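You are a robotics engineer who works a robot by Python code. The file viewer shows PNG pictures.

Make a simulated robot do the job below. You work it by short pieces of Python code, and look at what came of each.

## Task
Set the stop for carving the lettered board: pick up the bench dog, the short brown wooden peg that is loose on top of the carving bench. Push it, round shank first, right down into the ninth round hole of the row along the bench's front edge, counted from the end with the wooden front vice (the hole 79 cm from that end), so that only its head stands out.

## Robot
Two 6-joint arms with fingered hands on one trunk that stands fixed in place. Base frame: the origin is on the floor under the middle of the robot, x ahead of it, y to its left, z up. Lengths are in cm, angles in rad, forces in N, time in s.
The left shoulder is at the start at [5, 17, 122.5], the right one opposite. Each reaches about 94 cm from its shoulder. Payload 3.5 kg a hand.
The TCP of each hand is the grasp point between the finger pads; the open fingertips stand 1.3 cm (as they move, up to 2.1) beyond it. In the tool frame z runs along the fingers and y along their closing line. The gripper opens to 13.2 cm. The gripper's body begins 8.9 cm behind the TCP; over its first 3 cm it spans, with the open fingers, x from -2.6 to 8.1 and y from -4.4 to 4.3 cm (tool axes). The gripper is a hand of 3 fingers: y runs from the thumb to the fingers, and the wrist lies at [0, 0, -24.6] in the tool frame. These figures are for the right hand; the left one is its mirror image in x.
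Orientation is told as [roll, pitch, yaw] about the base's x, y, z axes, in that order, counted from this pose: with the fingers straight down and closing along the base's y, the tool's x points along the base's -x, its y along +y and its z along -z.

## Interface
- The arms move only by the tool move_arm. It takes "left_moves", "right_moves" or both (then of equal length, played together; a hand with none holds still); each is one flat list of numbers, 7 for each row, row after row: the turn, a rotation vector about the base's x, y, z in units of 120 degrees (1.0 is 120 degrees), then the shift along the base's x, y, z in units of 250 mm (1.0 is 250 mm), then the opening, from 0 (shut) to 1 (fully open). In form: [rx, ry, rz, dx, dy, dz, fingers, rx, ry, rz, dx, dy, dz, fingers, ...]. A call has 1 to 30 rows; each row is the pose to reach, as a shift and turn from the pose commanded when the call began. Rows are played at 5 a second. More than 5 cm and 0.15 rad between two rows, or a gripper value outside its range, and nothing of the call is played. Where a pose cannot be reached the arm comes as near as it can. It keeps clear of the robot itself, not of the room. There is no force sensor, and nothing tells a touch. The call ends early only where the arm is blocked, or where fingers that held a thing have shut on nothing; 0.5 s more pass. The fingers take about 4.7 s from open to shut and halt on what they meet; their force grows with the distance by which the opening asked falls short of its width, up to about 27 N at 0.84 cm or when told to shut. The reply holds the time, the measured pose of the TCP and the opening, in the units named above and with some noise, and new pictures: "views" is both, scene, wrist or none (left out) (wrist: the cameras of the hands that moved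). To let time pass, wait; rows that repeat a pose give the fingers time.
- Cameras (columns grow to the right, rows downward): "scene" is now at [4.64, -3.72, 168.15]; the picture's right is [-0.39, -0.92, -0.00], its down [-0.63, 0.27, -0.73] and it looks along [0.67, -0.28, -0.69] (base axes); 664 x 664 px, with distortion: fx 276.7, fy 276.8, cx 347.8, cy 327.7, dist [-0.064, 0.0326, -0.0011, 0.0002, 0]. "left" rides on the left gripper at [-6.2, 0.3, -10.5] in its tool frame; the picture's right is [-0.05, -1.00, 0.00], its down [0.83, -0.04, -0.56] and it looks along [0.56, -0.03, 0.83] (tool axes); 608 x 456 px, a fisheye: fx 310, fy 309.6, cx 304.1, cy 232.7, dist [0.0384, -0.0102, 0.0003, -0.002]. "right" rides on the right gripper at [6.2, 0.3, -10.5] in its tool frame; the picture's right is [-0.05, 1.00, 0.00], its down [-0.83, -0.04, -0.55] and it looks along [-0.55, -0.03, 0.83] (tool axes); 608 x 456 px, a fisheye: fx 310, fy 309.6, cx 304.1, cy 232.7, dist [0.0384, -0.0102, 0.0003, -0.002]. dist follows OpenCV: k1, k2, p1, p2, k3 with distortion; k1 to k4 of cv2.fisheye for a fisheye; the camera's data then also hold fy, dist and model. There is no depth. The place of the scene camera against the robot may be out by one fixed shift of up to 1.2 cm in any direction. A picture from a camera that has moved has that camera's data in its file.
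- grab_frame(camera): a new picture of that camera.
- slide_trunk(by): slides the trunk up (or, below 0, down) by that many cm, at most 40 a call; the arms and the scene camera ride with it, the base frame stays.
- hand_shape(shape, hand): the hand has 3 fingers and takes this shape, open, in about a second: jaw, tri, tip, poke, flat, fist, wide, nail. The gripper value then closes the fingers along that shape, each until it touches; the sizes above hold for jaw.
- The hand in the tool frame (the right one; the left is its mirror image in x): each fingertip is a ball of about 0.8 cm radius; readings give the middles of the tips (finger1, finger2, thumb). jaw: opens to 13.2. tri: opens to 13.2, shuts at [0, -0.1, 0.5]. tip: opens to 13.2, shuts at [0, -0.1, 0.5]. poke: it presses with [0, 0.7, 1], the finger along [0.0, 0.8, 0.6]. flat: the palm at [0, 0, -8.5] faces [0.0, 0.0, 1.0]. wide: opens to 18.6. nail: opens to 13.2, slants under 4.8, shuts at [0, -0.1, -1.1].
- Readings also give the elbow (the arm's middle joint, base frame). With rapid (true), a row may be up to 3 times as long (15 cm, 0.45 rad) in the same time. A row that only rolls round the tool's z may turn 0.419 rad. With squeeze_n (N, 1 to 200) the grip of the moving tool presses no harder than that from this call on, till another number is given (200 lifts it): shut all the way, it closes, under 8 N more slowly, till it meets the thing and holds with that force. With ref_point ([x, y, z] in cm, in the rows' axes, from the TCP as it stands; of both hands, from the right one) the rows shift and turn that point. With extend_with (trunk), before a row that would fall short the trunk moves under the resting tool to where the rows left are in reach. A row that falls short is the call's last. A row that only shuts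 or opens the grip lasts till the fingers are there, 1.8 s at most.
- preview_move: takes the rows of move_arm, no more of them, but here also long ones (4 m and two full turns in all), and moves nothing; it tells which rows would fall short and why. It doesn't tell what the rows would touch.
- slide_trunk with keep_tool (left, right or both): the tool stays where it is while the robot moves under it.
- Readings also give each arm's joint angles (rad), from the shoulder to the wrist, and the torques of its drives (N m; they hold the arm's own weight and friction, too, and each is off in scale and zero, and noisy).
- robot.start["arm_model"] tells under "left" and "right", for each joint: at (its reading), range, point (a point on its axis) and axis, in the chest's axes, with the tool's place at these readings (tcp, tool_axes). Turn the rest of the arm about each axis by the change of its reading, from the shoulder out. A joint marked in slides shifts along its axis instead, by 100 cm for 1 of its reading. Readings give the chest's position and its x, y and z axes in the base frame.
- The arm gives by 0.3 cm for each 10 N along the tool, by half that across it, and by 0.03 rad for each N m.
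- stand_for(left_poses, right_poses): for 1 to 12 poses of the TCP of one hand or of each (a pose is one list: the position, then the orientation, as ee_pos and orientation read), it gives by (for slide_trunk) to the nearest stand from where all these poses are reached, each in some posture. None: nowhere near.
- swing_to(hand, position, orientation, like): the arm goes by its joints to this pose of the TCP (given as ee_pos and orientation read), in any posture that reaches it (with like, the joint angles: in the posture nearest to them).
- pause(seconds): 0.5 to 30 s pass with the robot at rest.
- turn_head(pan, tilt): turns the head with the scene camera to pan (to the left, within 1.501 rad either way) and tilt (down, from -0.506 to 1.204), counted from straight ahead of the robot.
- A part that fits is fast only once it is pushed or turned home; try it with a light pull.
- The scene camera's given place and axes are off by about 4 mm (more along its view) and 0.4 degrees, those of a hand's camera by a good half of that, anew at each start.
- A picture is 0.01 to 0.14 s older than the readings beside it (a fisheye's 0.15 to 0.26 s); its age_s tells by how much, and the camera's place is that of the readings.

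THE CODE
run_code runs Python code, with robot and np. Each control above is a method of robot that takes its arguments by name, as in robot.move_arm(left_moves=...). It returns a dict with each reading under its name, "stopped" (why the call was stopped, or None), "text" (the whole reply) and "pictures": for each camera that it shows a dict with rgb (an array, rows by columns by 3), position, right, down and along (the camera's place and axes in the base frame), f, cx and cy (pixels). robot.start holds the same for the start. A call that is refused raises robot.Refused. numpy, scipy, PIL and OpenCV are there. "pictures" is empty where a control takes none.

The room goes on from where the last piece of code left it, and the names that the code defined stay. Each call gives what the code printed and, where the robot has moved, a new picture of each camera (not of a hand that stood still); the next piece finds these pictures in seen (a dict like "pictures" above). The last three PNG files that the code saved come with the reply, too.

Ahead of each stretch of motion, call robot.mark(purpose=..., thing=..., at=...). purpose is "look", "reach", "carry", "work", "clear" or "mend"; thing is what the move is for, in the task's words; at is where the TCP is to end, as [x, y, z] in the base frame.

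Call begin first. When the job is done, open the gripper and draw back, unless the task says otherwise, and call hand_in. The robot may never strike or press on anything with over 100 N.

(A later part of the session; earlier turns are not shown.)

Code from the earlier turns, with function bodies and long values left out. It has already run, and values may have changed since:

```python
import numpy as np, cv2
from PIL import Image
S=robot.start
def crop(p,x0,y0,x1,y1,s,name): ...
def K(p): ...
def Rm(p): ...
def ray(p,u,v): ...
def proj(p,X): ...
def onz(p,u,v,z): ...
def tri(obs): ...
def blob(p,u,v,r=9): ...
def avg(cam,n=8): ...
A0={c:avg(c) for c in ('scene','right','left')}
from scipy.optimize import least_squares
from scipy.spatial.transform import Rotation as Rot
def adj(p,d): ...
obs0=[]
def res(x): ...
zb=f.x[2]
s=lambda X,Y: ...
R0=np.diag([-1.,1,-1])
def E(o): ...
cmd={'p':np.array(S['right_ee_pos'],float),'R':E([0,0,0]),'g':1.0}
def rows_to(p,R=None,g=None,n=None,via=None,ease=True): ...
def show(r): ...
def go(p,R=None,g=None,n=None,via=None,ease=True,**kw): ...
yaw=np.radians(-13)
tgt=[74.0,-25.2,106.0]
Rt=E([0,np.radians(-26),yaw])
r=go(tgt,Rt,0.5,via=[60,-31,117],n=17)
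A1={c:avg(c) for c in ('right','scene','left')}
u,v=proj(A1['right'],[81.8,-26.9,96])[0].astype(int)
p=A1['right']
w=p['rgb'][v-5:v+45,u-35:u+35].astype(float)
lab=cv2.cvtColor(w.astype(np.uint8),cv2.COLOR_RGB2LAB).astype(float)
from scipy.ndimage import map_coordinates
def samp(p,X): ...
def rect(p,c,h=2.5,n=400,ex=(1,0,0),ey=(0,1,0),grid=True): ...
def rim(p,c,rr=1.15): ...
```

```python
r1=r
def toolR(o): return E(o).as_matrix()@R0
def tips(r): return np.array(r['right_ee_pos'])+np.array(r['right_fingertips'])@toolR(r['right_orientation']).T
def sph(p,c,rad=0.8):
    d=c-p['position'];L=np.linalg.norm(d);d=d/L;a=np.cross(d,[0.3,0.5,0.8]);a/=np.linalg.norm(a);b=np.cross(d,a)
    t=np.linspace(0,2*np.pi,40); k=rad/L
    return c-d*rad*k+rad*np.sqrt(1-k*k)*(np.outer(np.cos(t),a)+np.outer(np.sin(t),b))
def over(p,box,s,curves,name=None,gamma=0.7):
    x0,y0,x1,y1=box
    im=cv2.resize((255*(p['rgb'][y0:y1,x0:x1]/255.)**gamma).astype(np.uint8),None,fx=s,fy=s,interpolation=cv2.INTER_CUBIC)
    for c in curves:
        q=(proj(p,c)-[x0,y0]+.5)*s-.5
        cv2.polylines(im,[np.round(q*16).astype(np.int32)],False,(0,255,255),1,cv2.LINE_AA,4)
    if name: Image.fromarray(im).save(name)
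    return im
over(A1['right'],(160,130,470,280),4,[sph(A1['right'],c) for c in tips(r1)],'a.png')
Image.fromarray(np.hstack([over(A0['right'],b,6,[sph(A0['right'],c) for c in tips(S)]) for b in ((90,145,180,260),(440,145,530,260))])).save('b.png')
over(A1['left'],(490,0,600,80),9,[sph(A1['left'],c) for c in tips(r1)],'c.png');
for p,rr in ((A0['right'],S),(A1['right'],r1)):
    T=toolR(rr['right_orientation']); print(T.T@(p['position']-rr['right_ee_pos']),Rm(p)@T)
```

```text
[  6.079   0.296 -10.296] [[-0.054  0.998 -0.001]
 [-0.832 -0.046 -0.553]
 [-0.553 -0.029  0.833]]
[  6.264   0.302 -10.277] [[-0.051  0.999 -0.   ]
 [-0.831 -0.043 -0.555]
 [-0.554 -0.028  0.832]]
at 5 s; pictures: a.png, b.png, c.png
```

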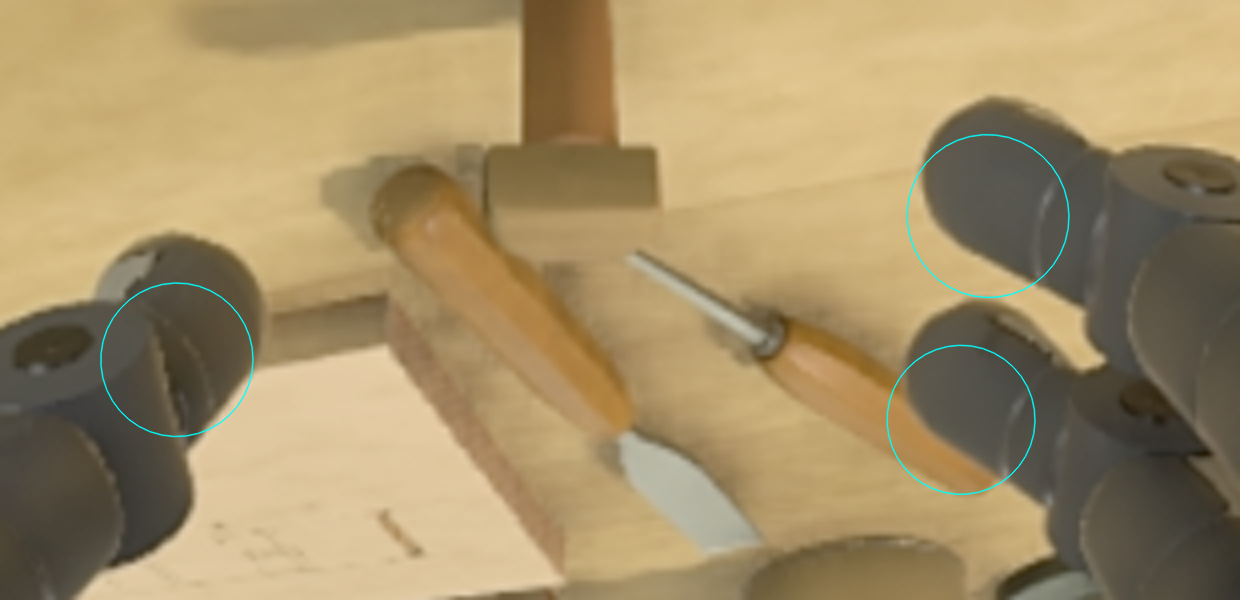

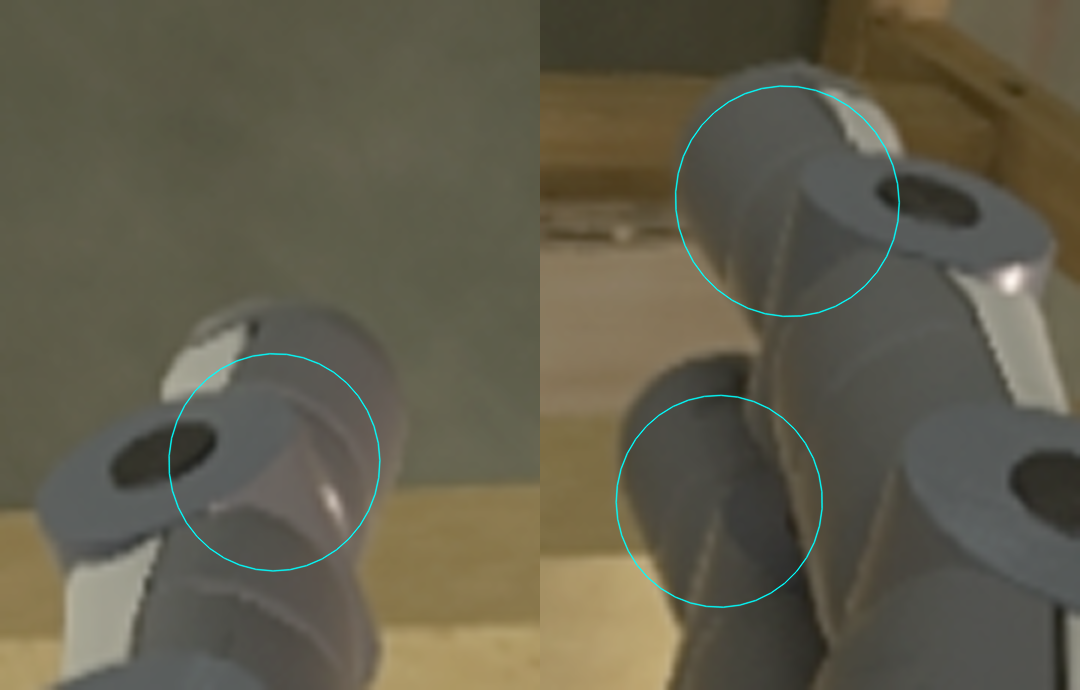

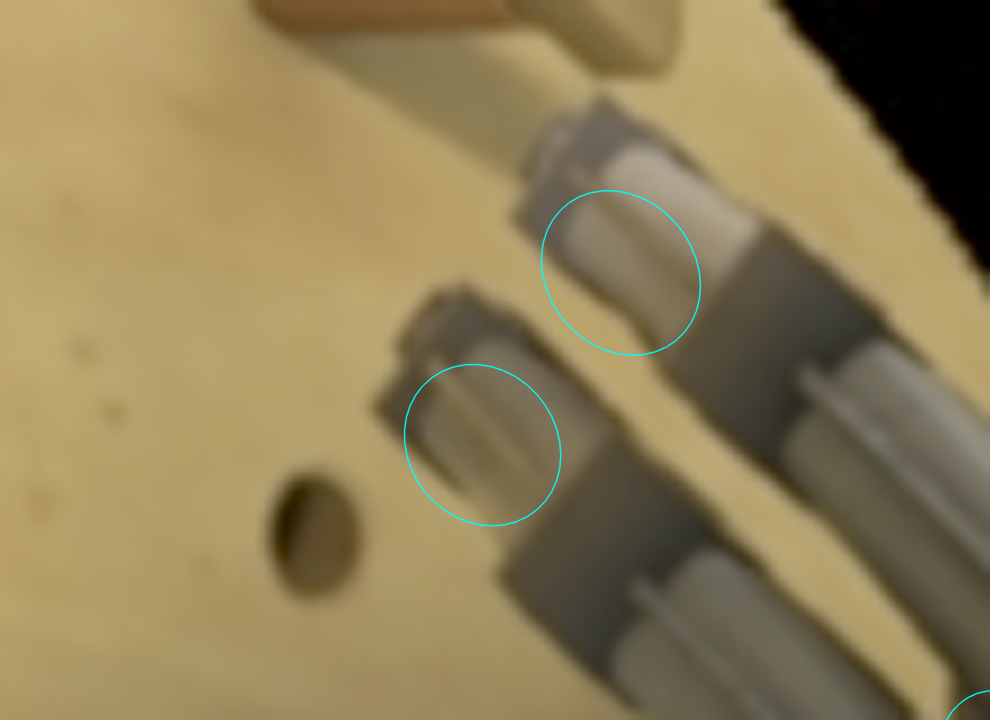

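```python
CAMT=np.array([6.2,0.3,-10.5])
RcT=Rot.from_matrix((Rm(A0['right'])@toolR(S['right_orientation'])+Rm(A1['right'])@toolR(r1['right_orientation']))/2).as_matrix()
def toolpose(p):
    T=Rot.from_matrix(Rm(p).T@RcT).as_matrix(); return p['position']-T@CAMT,T
def adjR(p,m,e=np.zeros(6)):
    _,T=toolpose(p); return adj(p,np.r_[T@m[:3],T@m[3:]]+e)
V={'s':A0['scene'],'l':A0['left'],'r0':A0['right'],'r1':A1['right']}
OB=[]
for c,i,q in obs0: OB.append(({'scene':'s','left':'l','right':'r0'}[c],('h',i),np.array(q),0.4))
for i,q in ((9,(73.0,-29.12)),(8,(73.0,-20.94)),(7,(73.0,-12.75))): OB.append(('r1',('h',i),proj(A1['right'],[*q,zb])[0],0.4))
for i,q in ((10,(72.99,-37.24)),(11,(72.97,-45.33)),(12,(72.98,-53.4)),(13,(72.98,-61.5))): OB.append(('r1',('h',i),proj(A1['right'],[*q,zb])[0],0.7))
z1=lambda X,Y:np.array([235+(X+.5)/7-.5,97+(Y+.5)/7-.5]); z0=lambda X,Y:np.array([405+(X+.5)/18-.5,295+(Y+.5)/18-.5])
OB+=[('r1',('c',1,1),z1(630,594),.5),('r1',('c',-1,1),z1(332,595),.7),('r1',('c',1,0),z1(624,489),.5),('r1',('c',-1,0),z1(332,488),.7),
     ('r0',('c',1,1),z0(693,695),.5),('r0',('c',-1,1),z0(450,683),.5),('r0',('c',1,0),z0(648,585),.5),('r0',('c',-1,0),z0(408,570),.8),
     ('r1',('f',),proj(A1['right'],[81.08,-26.93,zb])[0],.7),('r0',('f',),z0(352,228),.6)]
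# fingertip centres as seen (picture), tool coordinates as read
TIPO=[((160+1003/4-.5,130+176/4-.5),(1.2,4.06,.49)),((160+982/4-.5,130+375/4-.5),(-1.19,4.04,.46)),((160+185/4-.5,130+310/4-.5),(0,-4.2,.42)),
      ((90+295/6-.5,145+408/6-.5),(0,-7.49,.38)),((440+248/6-.5,145+177/6-.5),(1.22,7.39,.5)),((440+181/6-.5,145+460/6-.5),(-1.22,7.4,.5))]
ptool=dict(A1['right']); ptool.update(position=CAMT,right=RcT[0],down=RcT[1],along=RcT[2])
def point(x,k):
    if k[0]=='h': return np.array([x[0]+(k[1]-9)*x[3],x[1]-(k[1]-9)*x[4],x[2]])
    if k[0]=='f': return np.array([x[5],x[6],x[2]])
    ex=np.array([np.cos(x[7]),np.sin(x[7]),0]);ey=np.array([-ex[1],ex[0],0])
    return np.array([x[5],x[6],x[2]+x[10]+k[2]*x[11]])-x[8]*ex+k[1]*x[9]*ey
def cams(x):
    C={'s':adj(V['s'],x[12:18]),'l':adj(V['l'],x[18:24])}
    for j,k in enumerate([k for k in V if k[0]=='r']): C[k]=adjR(V[k],x[24:30],x[30+6*j:36+6*j])
    return C
def res(x,wt=3.):
    C=cams(x); r=[]
    for c,k,q,s in OB: r+=list((proj(C[c],point(x,k))[0]-q)/s)
    pt=adj(ptool,x[24:30])
    for q,X in TIPO: r+=list((proj(pt,X)[0]-q)/wt)
    r+=list(x[12:15]/.7)+list(x[15:18]/.005)+list(x[18:21]/.2)+list(x[21:24]/.004)+list(x[24:27]/.2)+list(x[27:30]/.004)
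    e=x[30:].reshape(-1,6); r+=list((e[:,:3]/.05).ravel())+list((e[:,3:]/.0015).ravel())
    return r
x0=np.r_[73.3,-29.1,91.7,0,8.17,81.4,-27,-.25,.7,1.4,5.6,1.35,np.zeros(30)]
for wt in (100,3.):
    f=least_squares(res,x0,args=(wt,)); sd=np.sqrt(np.diag(np.linalg.inv(f.jac.T@f.jac)))
    print(f.cost,'\n hole',f.x[:5],sd[:5],'\n dog',f.x[5:12],sd[5:12],'\n',f.x[12:].reshape(-1,6))
X1=f.x.copy(); print(toolpose(A1['right'])[0],toolpose(A0['right'])[0])
```

```text
11.205505216178711 
 hole [ 73.26  -29.012  91.879   0.007   8.108] [0.155 0.142 0.19  0.017 0.023] 
 dog [ 81.36  -26.844  -0.293   0.747   1.507   5.544   1.45 ] [0.178 0.147 0.019 0.114 0.022 0.09  0.051] 
 [[-0.09   0.374  0.035 -0.001  0.     0.005]
 [-0.261 -0.099 -0.242  0.     0.004 -0.004]
 [-0.199  0.156 -0.069  0.001 -0.005 -0.002]
 [-0.009  0.007  0.019  0.    -0.     0.001]
 [ 0.025 -0.003 -0.004 -0.    -0.001 -0.001]]
14.403236940415649 
 hole [ 73.281 -29.258  91.848   0.007   8.11 ] [0.111 0.071 0.115 0.016 0.02 ] 
 dog [ 81.383 -27.092  -0.293   0.74    1.508   5.54    1.451] [0.146 0.079 0.019 0.113 0.022 0.09  0.051] 
 [[-0.083  0.194  0.02  -0.001  0.     0.004]
 [-0.249 -0.315 -0.266 -0.     0.004 -0.004]
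 [-0.25  -0.108 -0.024  0.001 -0.005 -0.002]
 [-0.017  0.005  0.024  0.    -0.     0.001]
 [ 0.033  0.013 -0.007  0.    -0.001 -0.001]]
[ 73.957 -25.033 105.961] [ 43.161 -48.169 119.771]
at 5 s; pictures: none, as the robot has not moved
```

```python
robot.mark(purpose='reach',thing='bench dog',at=[81.2,-27.0,98.7])
r=robot.hand_shape(shape='tip',hand='right'); show(r)
```

```text
t 5.5 stopped None
  right_ee_pos [73.96, -25.02, 106.23]
  right_orientation [0.003, -0.45, -0.227]
  right_width 13.22
  right_fingertips [[1.17, 7.31, 0.61], [-1.24, 7.3, 0.59], [0.02, -7.41, 0.53]]
  right_joint angles [0.096, 1.672, 0.0, 0.169, -0.059, -1.225, -1.433]
  right_joint torques [-0.61, 14.8, 0.1, 2.28, -0.01, 0.35, -0.02]
  chest position [0.22, 0.0, 122.56]
at 5 s; pictures: scene, right
```

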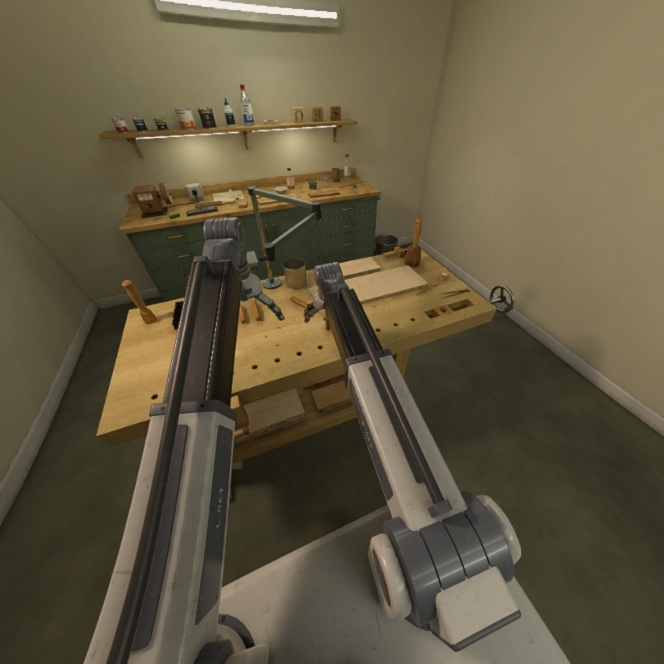

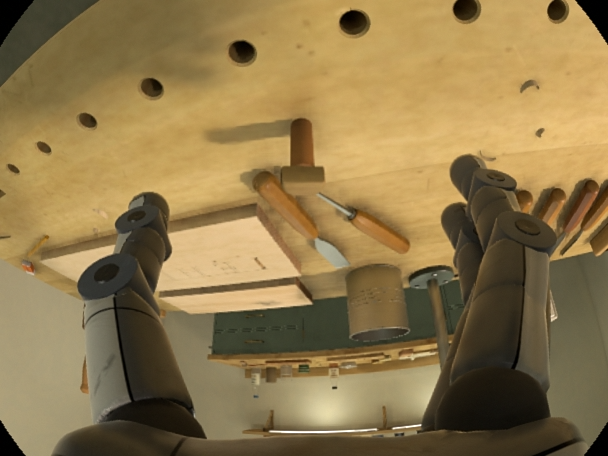

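```python
yaw=-0.293; Rg=E([0,np.radians(-26),yaw]); Tg=Rg.as_matrix()@R0
head=np.array([81.38,-27.08,98.15])
tgt=head-Tg@[0,-0.07,0.45]
now=toolpose(seen['right'])[0]; print(now,tgt)
rows,_=rows_to(cmd['p']+tgt-now,Rg,5/13.2,n=14)
pv=robot.preview_move(right_moves=rows)['text']; print(pv)
if 'every row is in reach' in pv:
    robot.mark(purpose='reach',thing='bench dog',at=tgt.round(1).tolist())
    r=go(cmd['p']+tgt-now,Rg,5/13.2,n=14); r2=r
    A2={c:avg(c) for c in ('right','left')}
    tp,T=toolpose(A2['right']); print(tp)
    def dogc(foot,Rd,L=5.54,H=1.45,rs=.925,a=.74,b=1.5):
        t=np.linspace(0,2*np.pi,40); cs=[np.c_[rs*np.cos(t),rs*np.sin(t),0*t+z] for z in (0.1,L)]
        cs+=[np.array([[-a,-b,z],[-a,b,z],[a,b,z],[a,-b,z],[-a,-b,z]]) for z in (L,L+H)]
        return [foot+c@Rd.T for c in cs]
    pc=adjR(A2['right'],X1[24:30])
    over(pc,(200,70,420,270),5,dogc(np.array([81.383,-27.092,91.848]),E([0,0,yaw]).as_matrix())+[sph(pc,tp+T@c) for c in r['right_fingertips']],'a.png')
    over(pc,(200,70,420,270),5,[],'b.png')
```

```text
[ 74.007 -25.023 106.011] [ 81.211 -26.956  98.554]
every row is in reach
right fingertips at the last pose, as now bent (base frame): [[82.5, -19.7, 97.6], [84.5, -20.4, 98.6], [79.2, -34.1, 98.2]]
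t 8.6 stopped None
  right_ee_pos [81.14, -26.9, 98.61]
  right_orientation [-0.002, -0.456, -0.293]
  right_width 4.93
  right_fingertips [[1.2, 3.32, 0.44], [-1.15, 3.3, 0.49], [-0.04, -3.42, 0.42]]
  right_joint angles [0.103, 1.546, 0.0, 0.239, -0.096, -1.098, -1.354]
  right_joint torques [-0.65, 16.24, -0.01, -0.76, -0.07, 0.39, 0.02]
  chest position [0.23, 0.0, 122.56]
[ 81.102 -26.825  98.629]
at 9 s; pictures: scene, right, a.png, b.png
```

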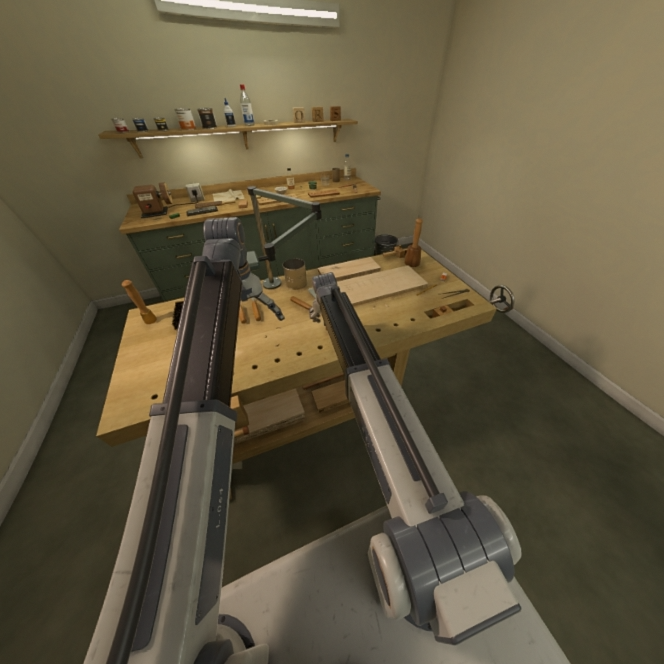

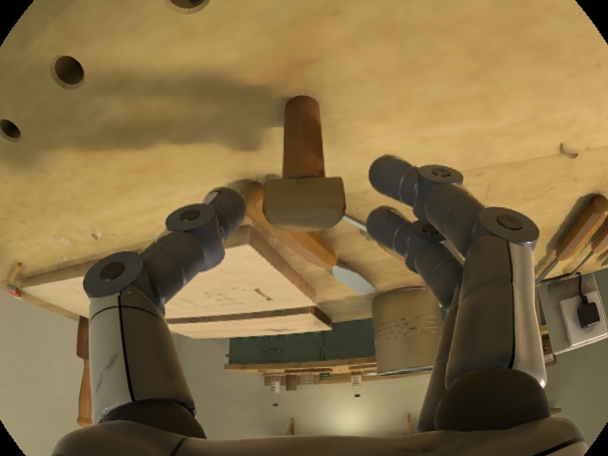

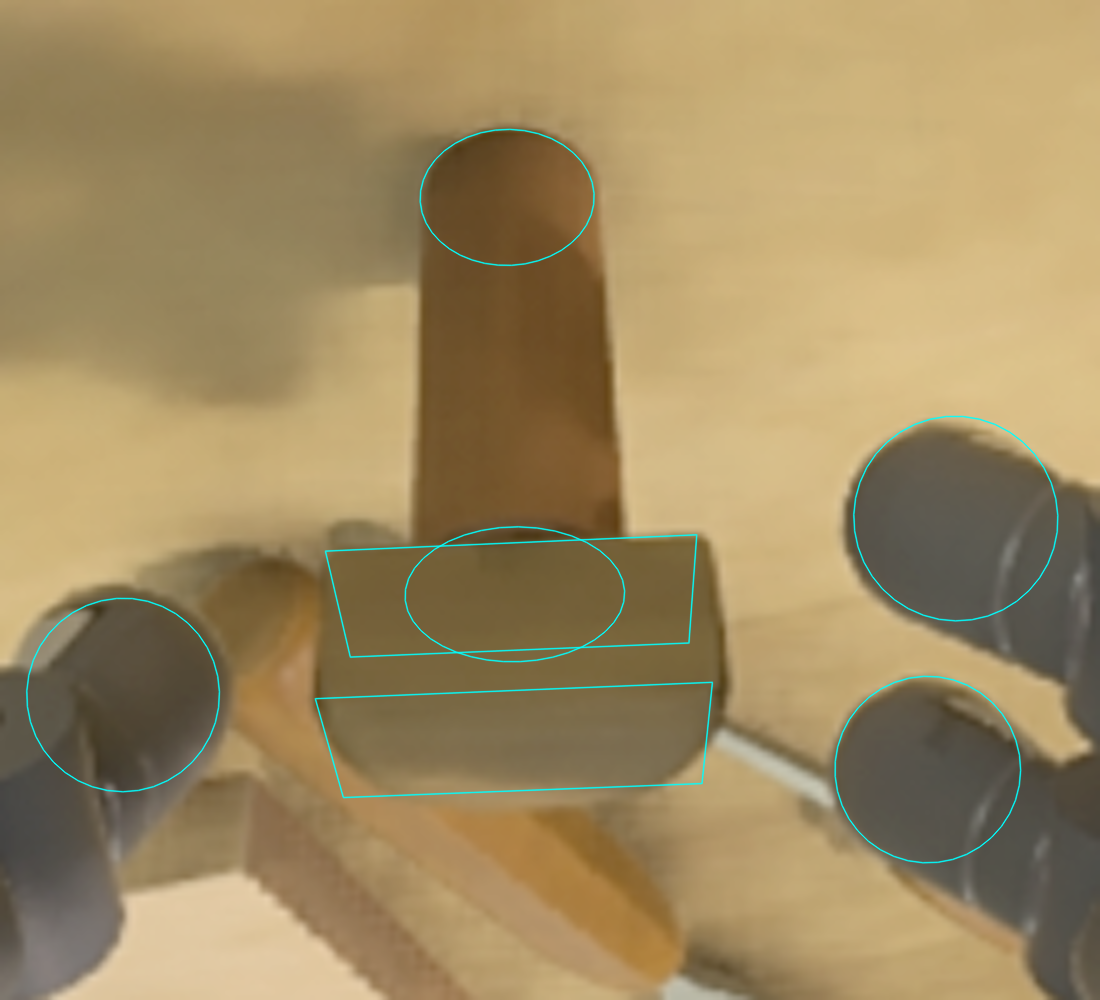

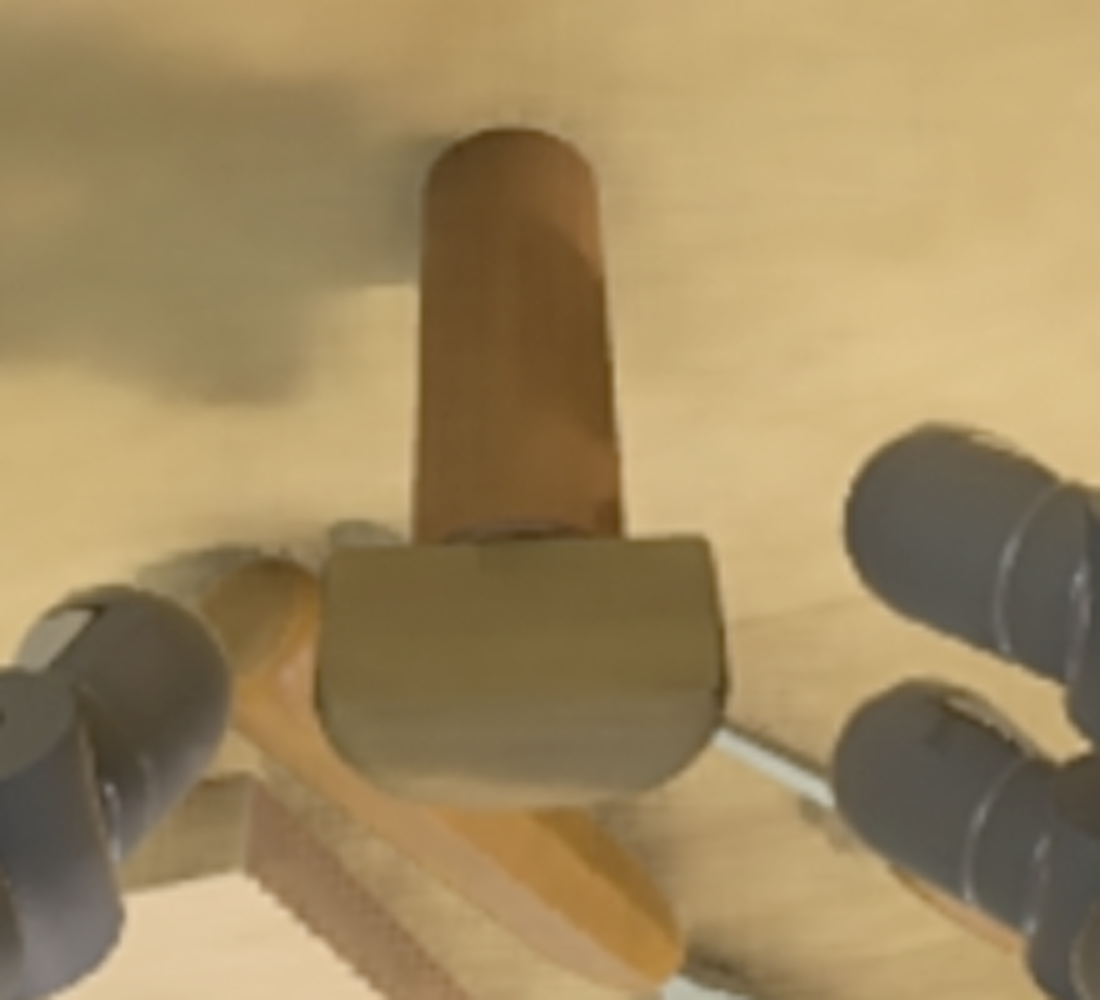

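```python
A2['right']=avg('right',24); V['r2']=A2['right']
z2=lambda X,Y:np.array([200+(X+.5)/5-.5,70+(Y+.5)/5-.5])
OB+=[('r2',('c',1,1),z2(722,685),.6),('r2',('c',-1,1),z2(322,697),.7),('r2',('c',1,0),z2(708,536),.5),('r2',('c',-1,0),z2(328,548),.6)]
pc=adjR(A2['right'],X1[24:30]); p1=adjR(A1['right'],X1[24:30]); p0=adjR(A0['right'],X1[24:30])
ex=np.array([np.cos(yaw),np.sin(yaw),0]);ey=np.array([-ex[1],ex[0],0])
def enh(im,k=3):
    lab=cv2.cvtColor(im,cv2.COLOR_RGB2LAB).astype(float)
    for c in (1,2): lab[...,c]=(lab[...,c]-np.median(lab[...,c]))*k+128
    lab[...,0]=(lab[...,0]-np.median(lab[...,0]))*1.8+128
    return cv2.cvtColor(np.clip(lab,0,255).astype(np.uint8),cv2.COLOR_LAB2RGB)
ims=[rect(p,[81.383,-27.092,98.84],2.5,400,ex,ey) for p in (pc,p1,p0)]
Image.fromarray(np.vstack([np.hstack(ims),np.hstack([enh(i) for i in ims])])).save('a.png')
Image.fromarray(enh(over(pc,(250,160,360,245),10,[]))).save('b.png')
pl=adj(A2['left'],X1[18:24])
Image.fromarray(np.vstack([over(pl,(500,0,600,45),11,[]),over(adj(A0['left'],X1[18:24]),(500,0,600,30),11,dogc(np.array([81.383,-27.092,91.848]),E([0,0,yaw]).as_matrix()))])).save('c.png')
```

```text
at 9 s; pictures: a.png, b.png, c.png
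```

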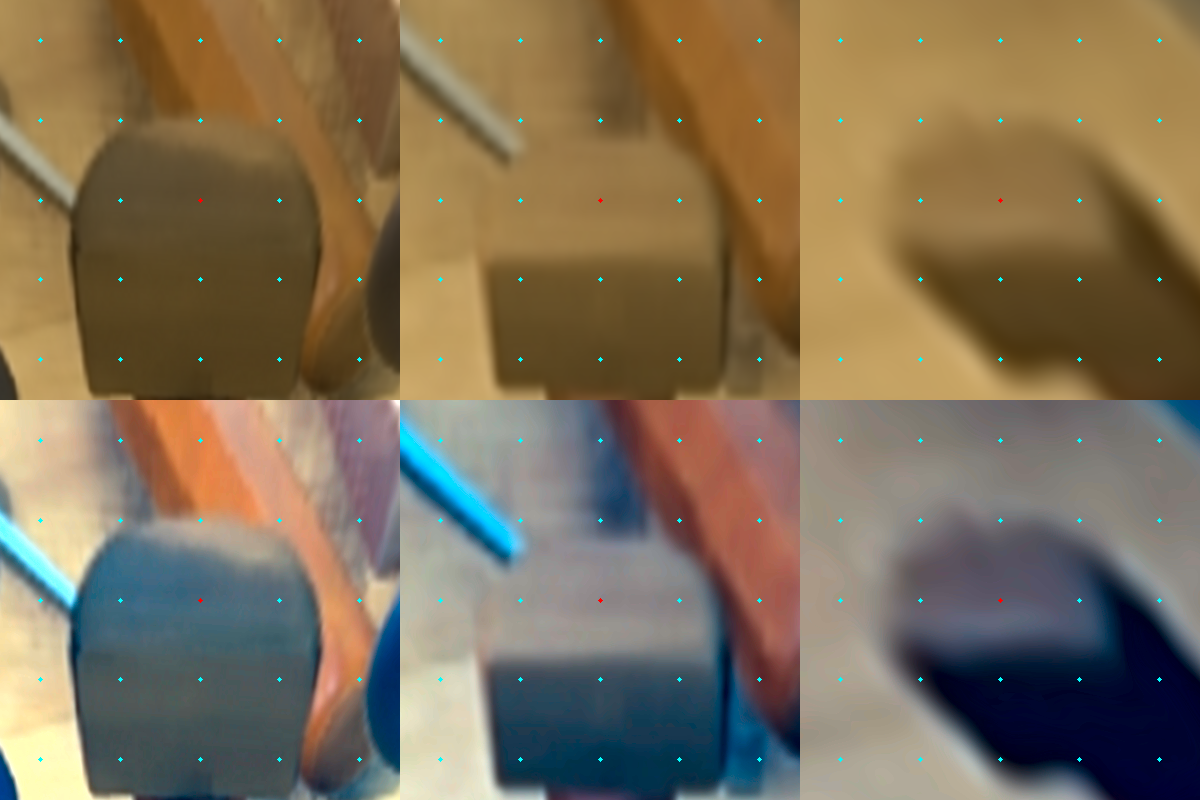

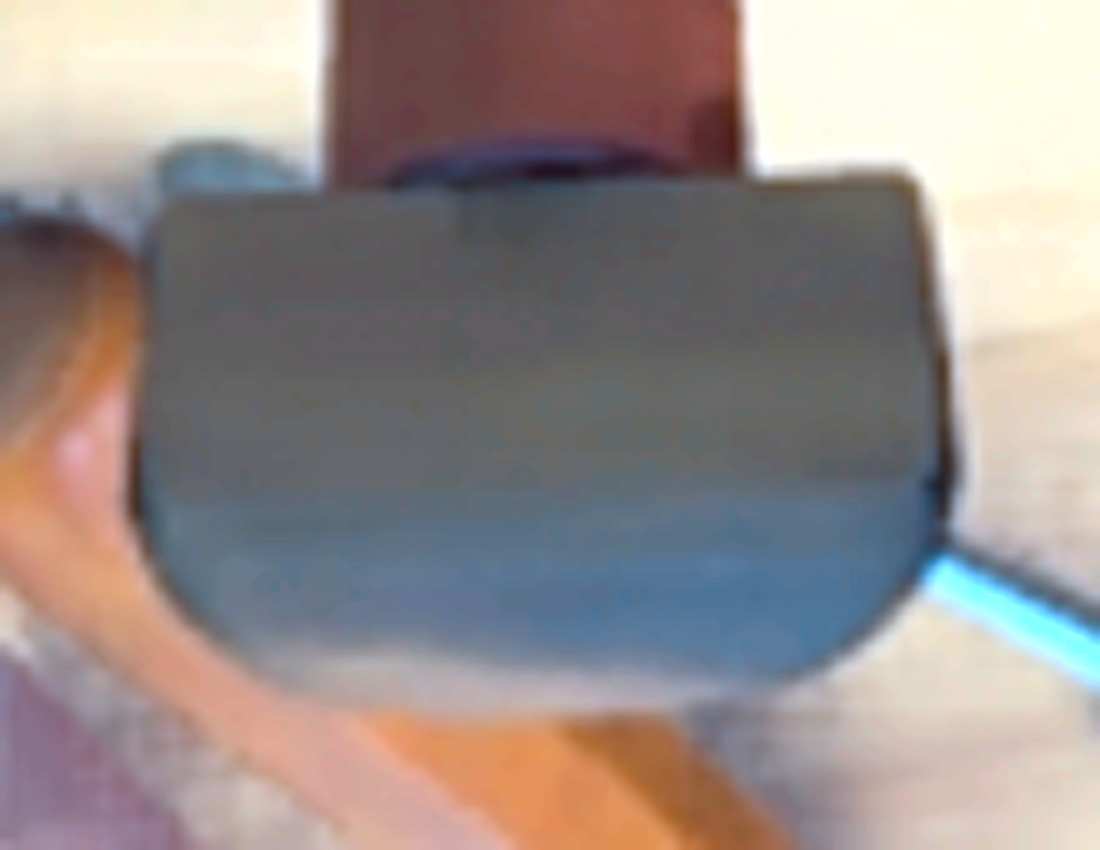

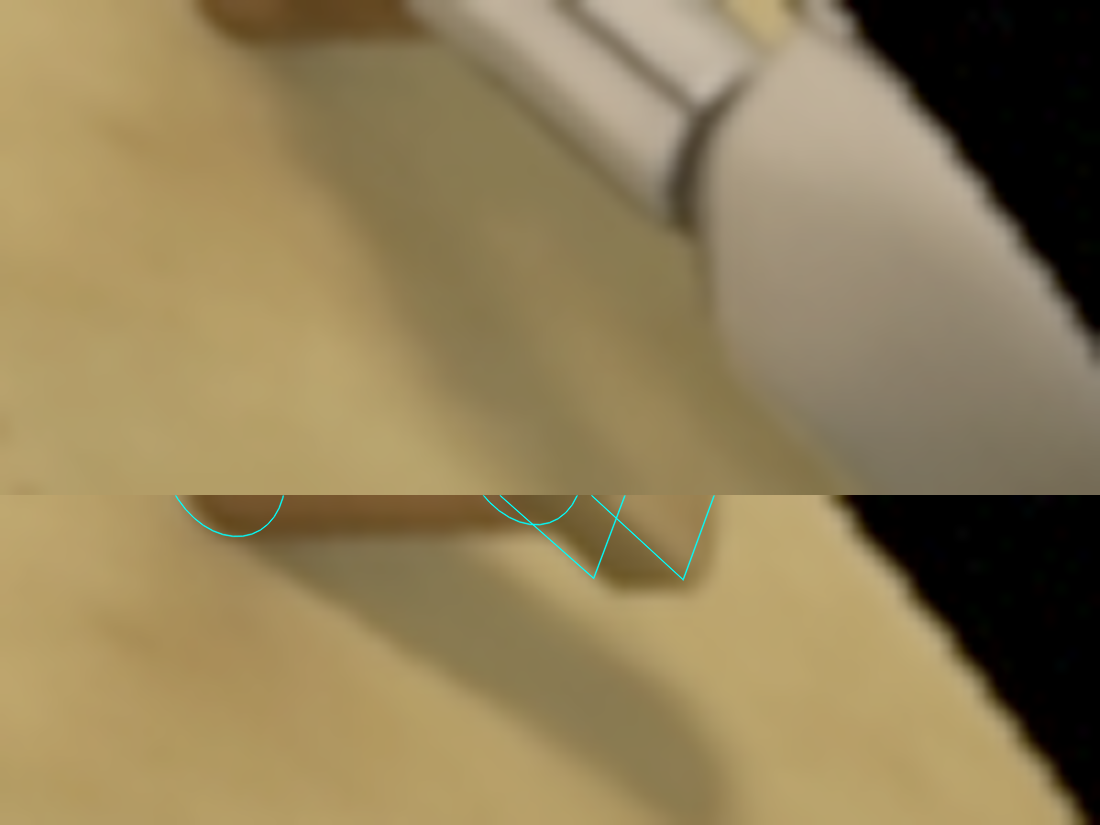

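```python
ps=[adj(A0['left'],X1[18:24]),p1,p0,adj(A0['scene'],X1[12:18])]
ims=[enh(rect(p,[81.383,-27.092-4.5,91.85],6,560),1.2)[130:430] for p in ps]
Image.fromarray(np.vstack([np.hstack(ims[:2]),np.hstack(ims[2:])])).save('a.png')
```

```text
at 9 s; pictures: a.png
```

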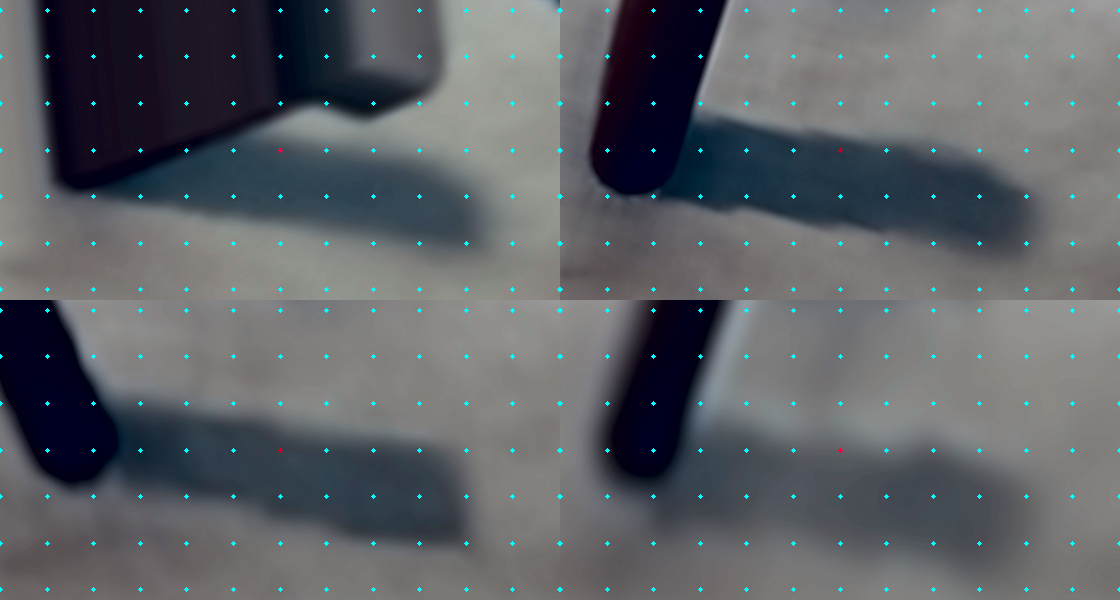

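```python
robot.mark(purpose='reach',thing='bench dog',at=[81.1,-26.9,98.5])
d=-0.08*ey+np.array([0,0,-0.15])
rows=[]
for s,g in ((0.6,4.5/13.2),(1,4.0/13.2),(1,0.0)): rows+=[0,0,0,*(d*s/25).tolist(),g]
r=robot.move_arm(right_moves=rows,squeeze_n=10); cmd['p']=cmd['p']+d; cmd['g']=0.0; show(r); r3=r
A3={c:avg(c) for c in ('right','left')}
tp,T=toolpose(A3['right']); print(tp)
pc=adjR(A3['right'],X1[24:30])
over(pc,(200,70,420,270),5,dogc(np.array([81.383,-27.092,91.848]),E([0,0,yaw]).as_matrix())+[sph(pc,tp+T@c) for c in r['right_fingertips']],'a.png');
```

```text
t 12.5 stopped None
  right_ee_pos [81.02, -27.17, 98.57]
  right_orientation [-0.002, -0.456, -0.293]
  right_width 1.78
  right_fingertips [[1.24, 2.33, 0.51], [-1.28, -0.16, 0.2], [-0.02, -1.8, 0.23]]
  right_joint angles [0.105, 1.545, 0.0, 0.239, -0.094, -1.096, -1.358]
  right_joint torques [-0.51, 16.69, 0.28, -0.72, -0.08, 0.38, 0.01]
  chest position [0.23, 0.0, 122.56]
[ 80.997 -27.124  98.451]
at 12 s; pictures: scene, right, a.png
```

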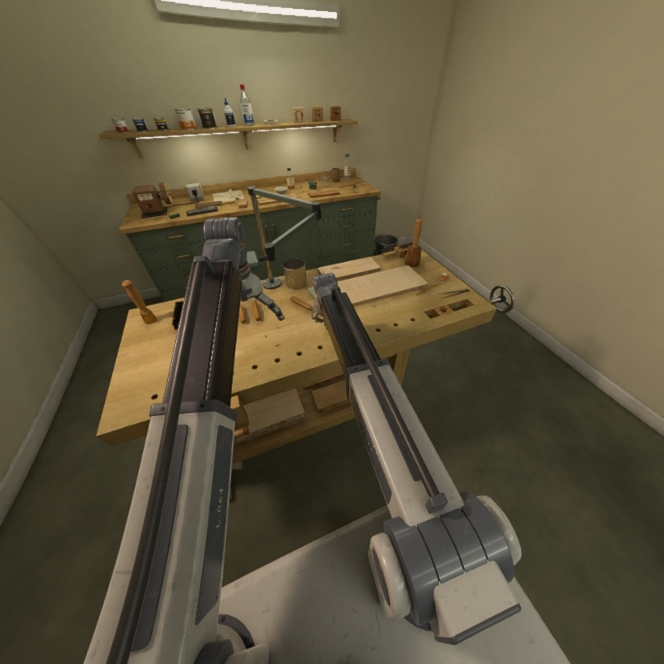

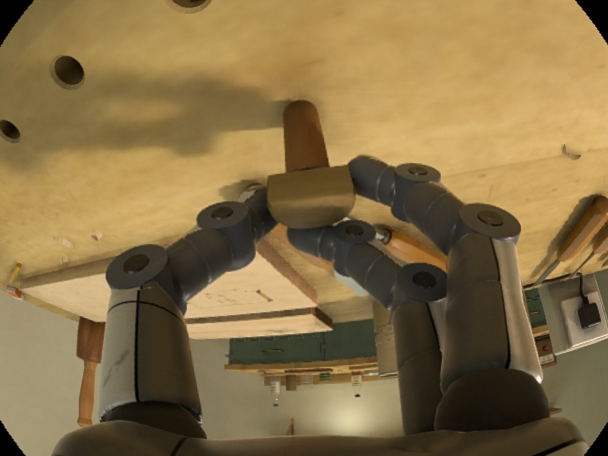

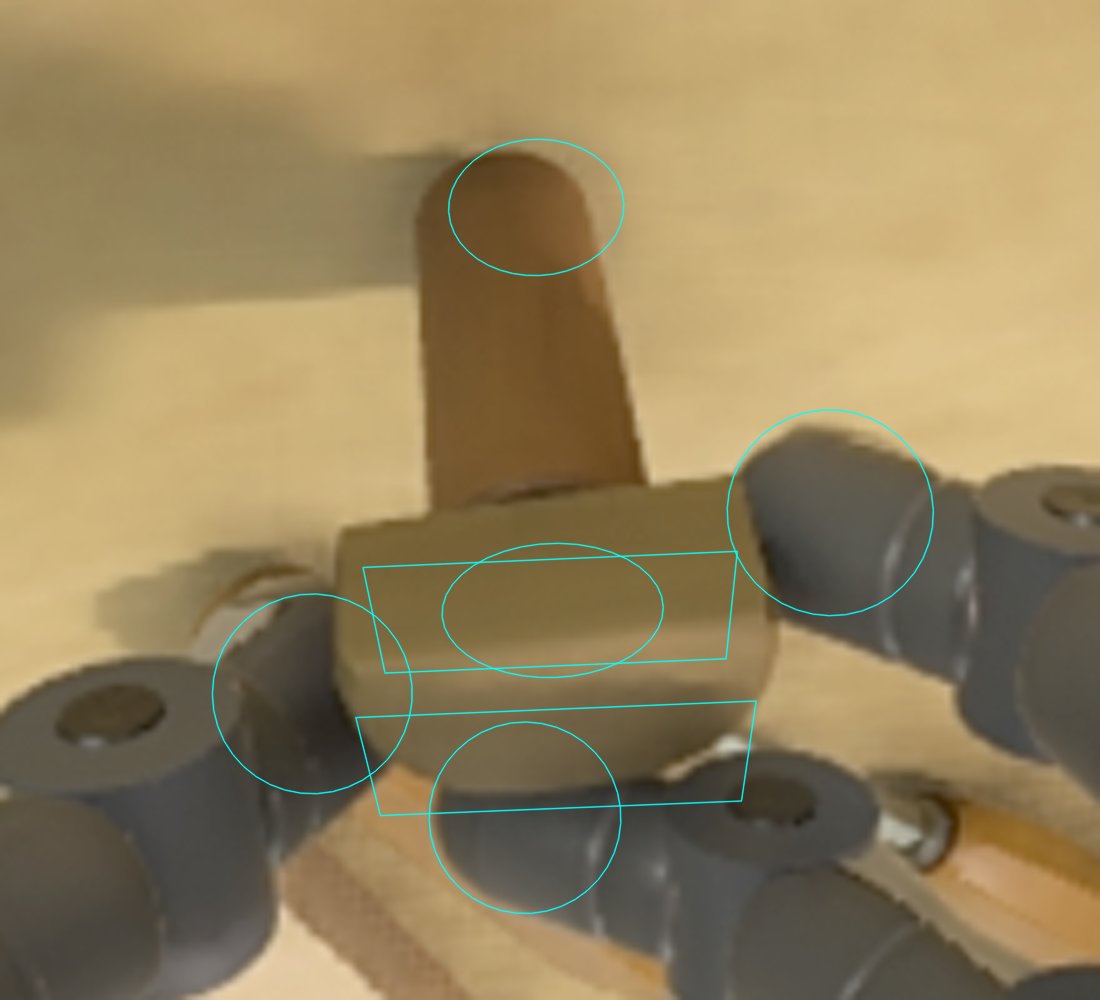

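```python
A3['right']=avg('right',20)
def edge_pts(p,curve,rng=3.5,mincon=8):
    # snap projected curve points to the strongest colour edge along the normal
    q=proj(p,curve); t=np.gradient(q,axis=0); t/=np.linalg.norm(t,axis=1,keepdims=True); nrm=np.c_[-t[:,1],t[:,0]]
    s=np.arange(-rng-1,rng+1.01,0.1); out=[]
    im=p['rgb'].astype(float)
    P=q[:,None]+s[None,:,None]*nrm[:,None]
    g=np.stack([map_coordinates(im[...,c],[P[...,1],P[...,0]],order=3,mode='nearest') for c in range(3)],-1)
    dg=np.linalg.norm(g[:,20:]-g[:,:-20],axis=-1); k=dg.argmax(1)
    ok=(dg.max(1)>mincon)&(k>0)&(k<dg.shape[1]-1)
    return (q+s[k+10][:,None]*nrm)[ok]
DG=dict(L=5.54,H=1.45,rs=.91,a=.74,b=1.51)
def dog_curves(p,foot,Rd,D=None,z0=0.6,z1=4.7):
    D=D or DG; ax=Rd[:,2]; w=p['position']-foot; w=w-ax*(w@ax); dist=np.linalg.norm(w); w/=dist; s=np.cross(ax,w)
    k=D['rs']/dist; zs=np.linspace(z0,z1,25)[:,None]
    C={}
    for nm,sg in (('s1',1),('s2',-1)): C[nm]=foot+zs*ax+D['rs']*(k*w+sg*np.sqrt(1-k*k)*s)
    t=np.linspace(-1.15,1.15,25)[:,None]
    C['foot']=foot+0.12*ax+D['rs']*(np.cos(t)*w+np.sin(t)*s)
    ys=np.linspace(-1,1,25)[:,None]; hs=np.linspace(.12,.85,12)[:,None]
    b0=foot+D['L']*ax-D['a']*Rd[:,0]
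    C['hb1']=b0+(1.2+.2*ys[::3])*Rd[:,1]; C['hb2']=b0+(-1.2+.2*ys[::3])*Rd[:,1]
    C['ht']=b0+D['H']*ax+1.3*ys*Rd[:,1]
    for nm,sg in (('h1',1),('h2',-1)): C[nm]=b0+sg*D['b']*Rd[:,1]+hs*D['H']*ax
    return C
def cdist(q,pts):
    i=np.clip(np.linalg.norm(pts[:,None]-(q[1:]+q[:-1])[None]/2,axis=-1).argmin(1),0,len(q)-2)
    t=q[i+1]-q[i]; t/=np.linalg.norm(t,axis=1,keepdims=True); d=pts-q[i]
    return d[:,0]*t[:,1]-d[:,1]*t[:,0]
# refit the world with the third view and the shank outlines
x=np.r_[X1,np.zeros(6)]
x=least_squares(res,x).x
def res2(y):
    x=y[:-2]; C=cams(x); D=dict(L=x[10],H=x[11],rs=y[-2],a=x[8],b=y[-1]); r=list(res(x))
    for c in EP:
        cv=dog_curves(C[c],point(x,('f',)),E([0,0,x[7]]).as_matrix(),D)
        for k,pts in EP[c].items():
            if len(pts): r+=list(cdist(proj(C[c],cv[k]),pts)/(0.25*np.sqrt(len(pts))))
    return r
OB=[o for o in OB if o[1]!=('f',) or o[0]=='r0']
pc2=cams(x)['r2']
Image.fromarray(np.hstack([rect(pc2,point(x,('h',i)),2) for i in (9,10,11)])).save('b.png')
C=cams(x); EP={c:{k:edge_pts(C[c],cv,2.5) for k,cv in dog_curves(C[c],point(x,('f',)),E([0,0,x[7]]).as_matrix()).items() if not(c=='r2' and k=='ht')} for c in ('r1','r2')}
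f=least_squares(res2,np.r_[x,.91,1.53],loss='soft_l1'); X2=f.x[:-2]; print(f.cost,X2[:12],f.x[-2:],'\n',X2[12:].reshape(-1,6))
DG=dict(L=X2[10],H=X2[11],rs=f.x[-2],a=X2[8],b=f.x[-1]); BC=X2[9]
over(adjR(A3['right'],X2[24:30]),(240,85,380,260),6,[],'a.png');
```

```text
25.8131991810338 [ 73.334 -29.237  91.836   0.012   8.115  81.357 -27.086  -0.308   0.663
   1.53    5.495   1.499] [0.922 1.584] 
 [[-0.09   0.169  0.047 -0.001  0.     0.005]
 [-0.245 -0.293 -0.26   0.     0.003 -0.003]
 [-0.249 -0.117 -0.011  0.001 -0.006 -0.003]
 [-0.009  0.002  0.017  0.     0.     0.001]
 [ 0.061  0.057 -0.006 -0.    -0.    -0.   ]
 [-0.021 -0.037  0.     0.    -0.    -0.   ]]
at 12 s; pictures: b.png, a.png
```

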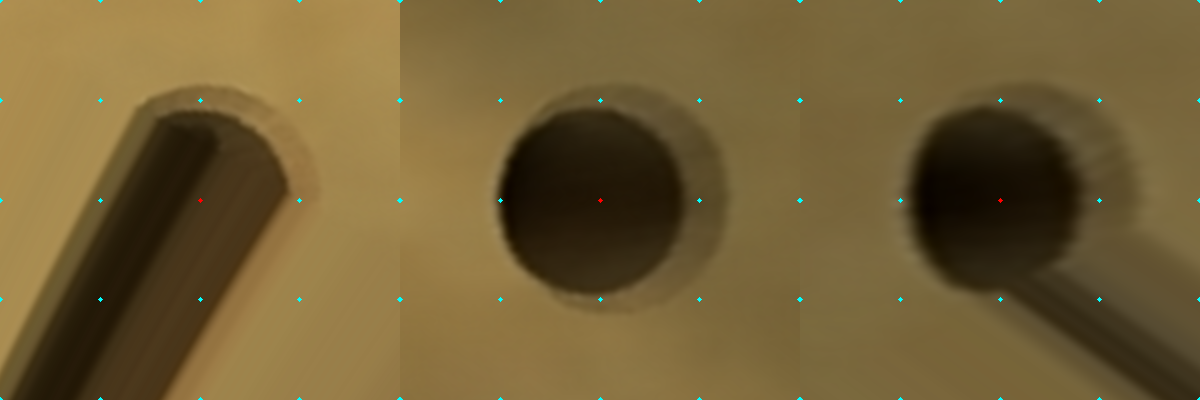

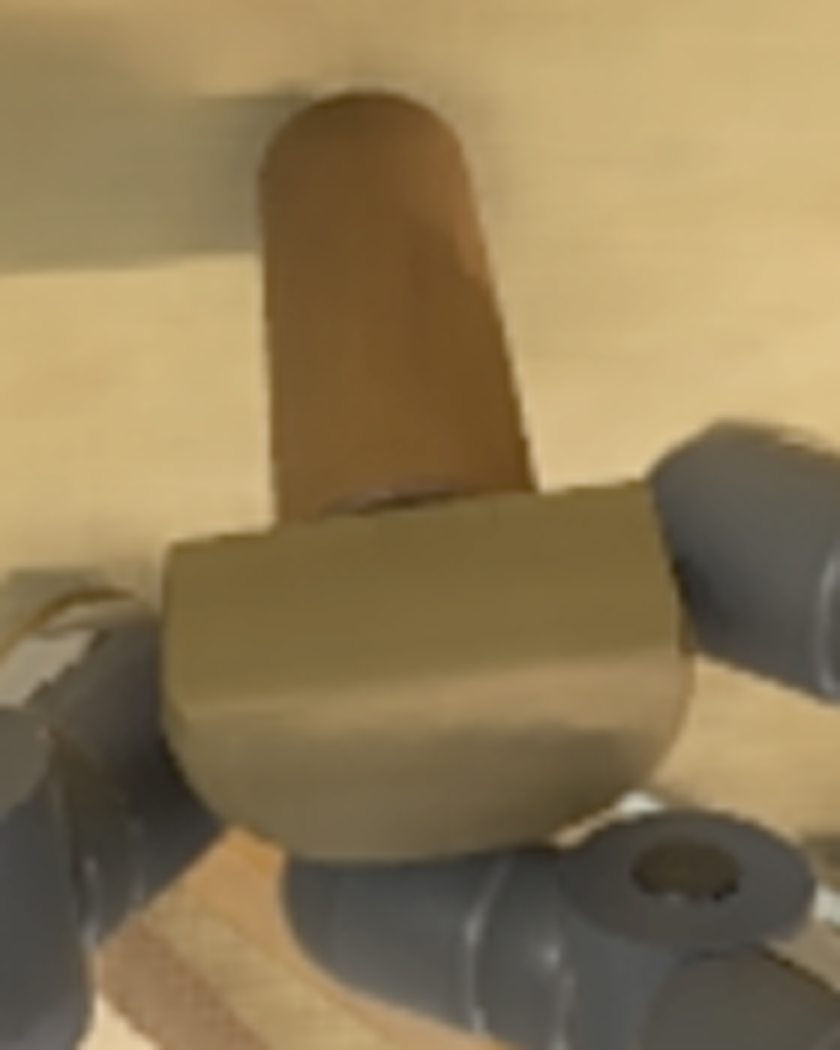

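```python
def fit_dog(p,x0,corn=None,skip=(),name=None,box=(240,70,380,260)):
    def pose(x): 
        Rd=Rot.from_rotvec(x[3:]).as_matrix(); return x[:3],Rd
    def cr(x):
        ft,Rd=pose(x); r=[]
        for (sy,sz),q in (corn or {}).items():
            r+=list((proj(p,ft+Rd@[-DG['a'],sy*BC,DG['L']+sz*DG['H']])[0]-q)/0.7)
        return r
    x=least_squares(lambda x:cr(x)+list((x[:3]-x0[:3])/0.3),x0).x if corn else np.array(x0,float)
    for rng in (5,3,2):
        ep={k:edge_pts(p,cv,rng) for k,cv in dog_curves(p,*pose(x)).items() if k not in skip}
        def rr(x):
            cv=dog_curves(p,*pose(x)); r=cr(x)
            for k,pts in ep.items():
                if len(pts): r+=list(cdist(proj(p,cv[k]),pts)/(0.12*np.sqrt(len(pts))))
            return r
        f=least_squares(rr,x,loss='soft_l1'); x=f.x
    ft,Rd=pose(x)
    print('cost',round(f.cost,1),'foot',ft,'axis',Rd[:,2],'ex',Rd[:,0],'sd',np.sqrt(np.diag(np.linalg.inv(f.jac.T@f.jac))))
    if name: over(p,box,6,list(dog_curves(p,ft,Rd).values()),name)
    return x,ft,Rd
z3=lambda X,Y:np.array([240+(X+.5)/6-.5,85+(Y+.5)/6-.5])
pc=adjR(A3['right'],X2[24:30])
x3,ft,Rd=fit_dog(pc,np.r_[81.4,-27.4,91.9,0,-0.1,-.3],{(1,0):z3(648,481),(-1,0):z3(172,547),(1,1):z3(682,648),(-1,1):z3(178,713)},name='a.png')
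tp,T=toolpose(A3['right'])
for c in r3['right_fingertips']: print(Rd.T@(tp+T@c-ft))
print(np.degrees(np.arccos(Rd[2,2])))
over(adj(A3['left'],X2[18:24]),(500,0,600,45),11,dogc(ft,Rd),'b.png');
```

```text
cost 36.2 foot [ 81.437 -27.498  91.9  ] axis [-0.117  0.099  0.988] ex [ 0.964 -0.229  0.137] sd [0.014 0.008 0.019 0.001 0.002 0.005]
[-0.489  2.243  5.831]
[ 1.654 -0.439  6.76 ]
[ 0.371 -1.978  6.245]
8.802785470120993
at 12 s; pictures: a.png, b.png
```

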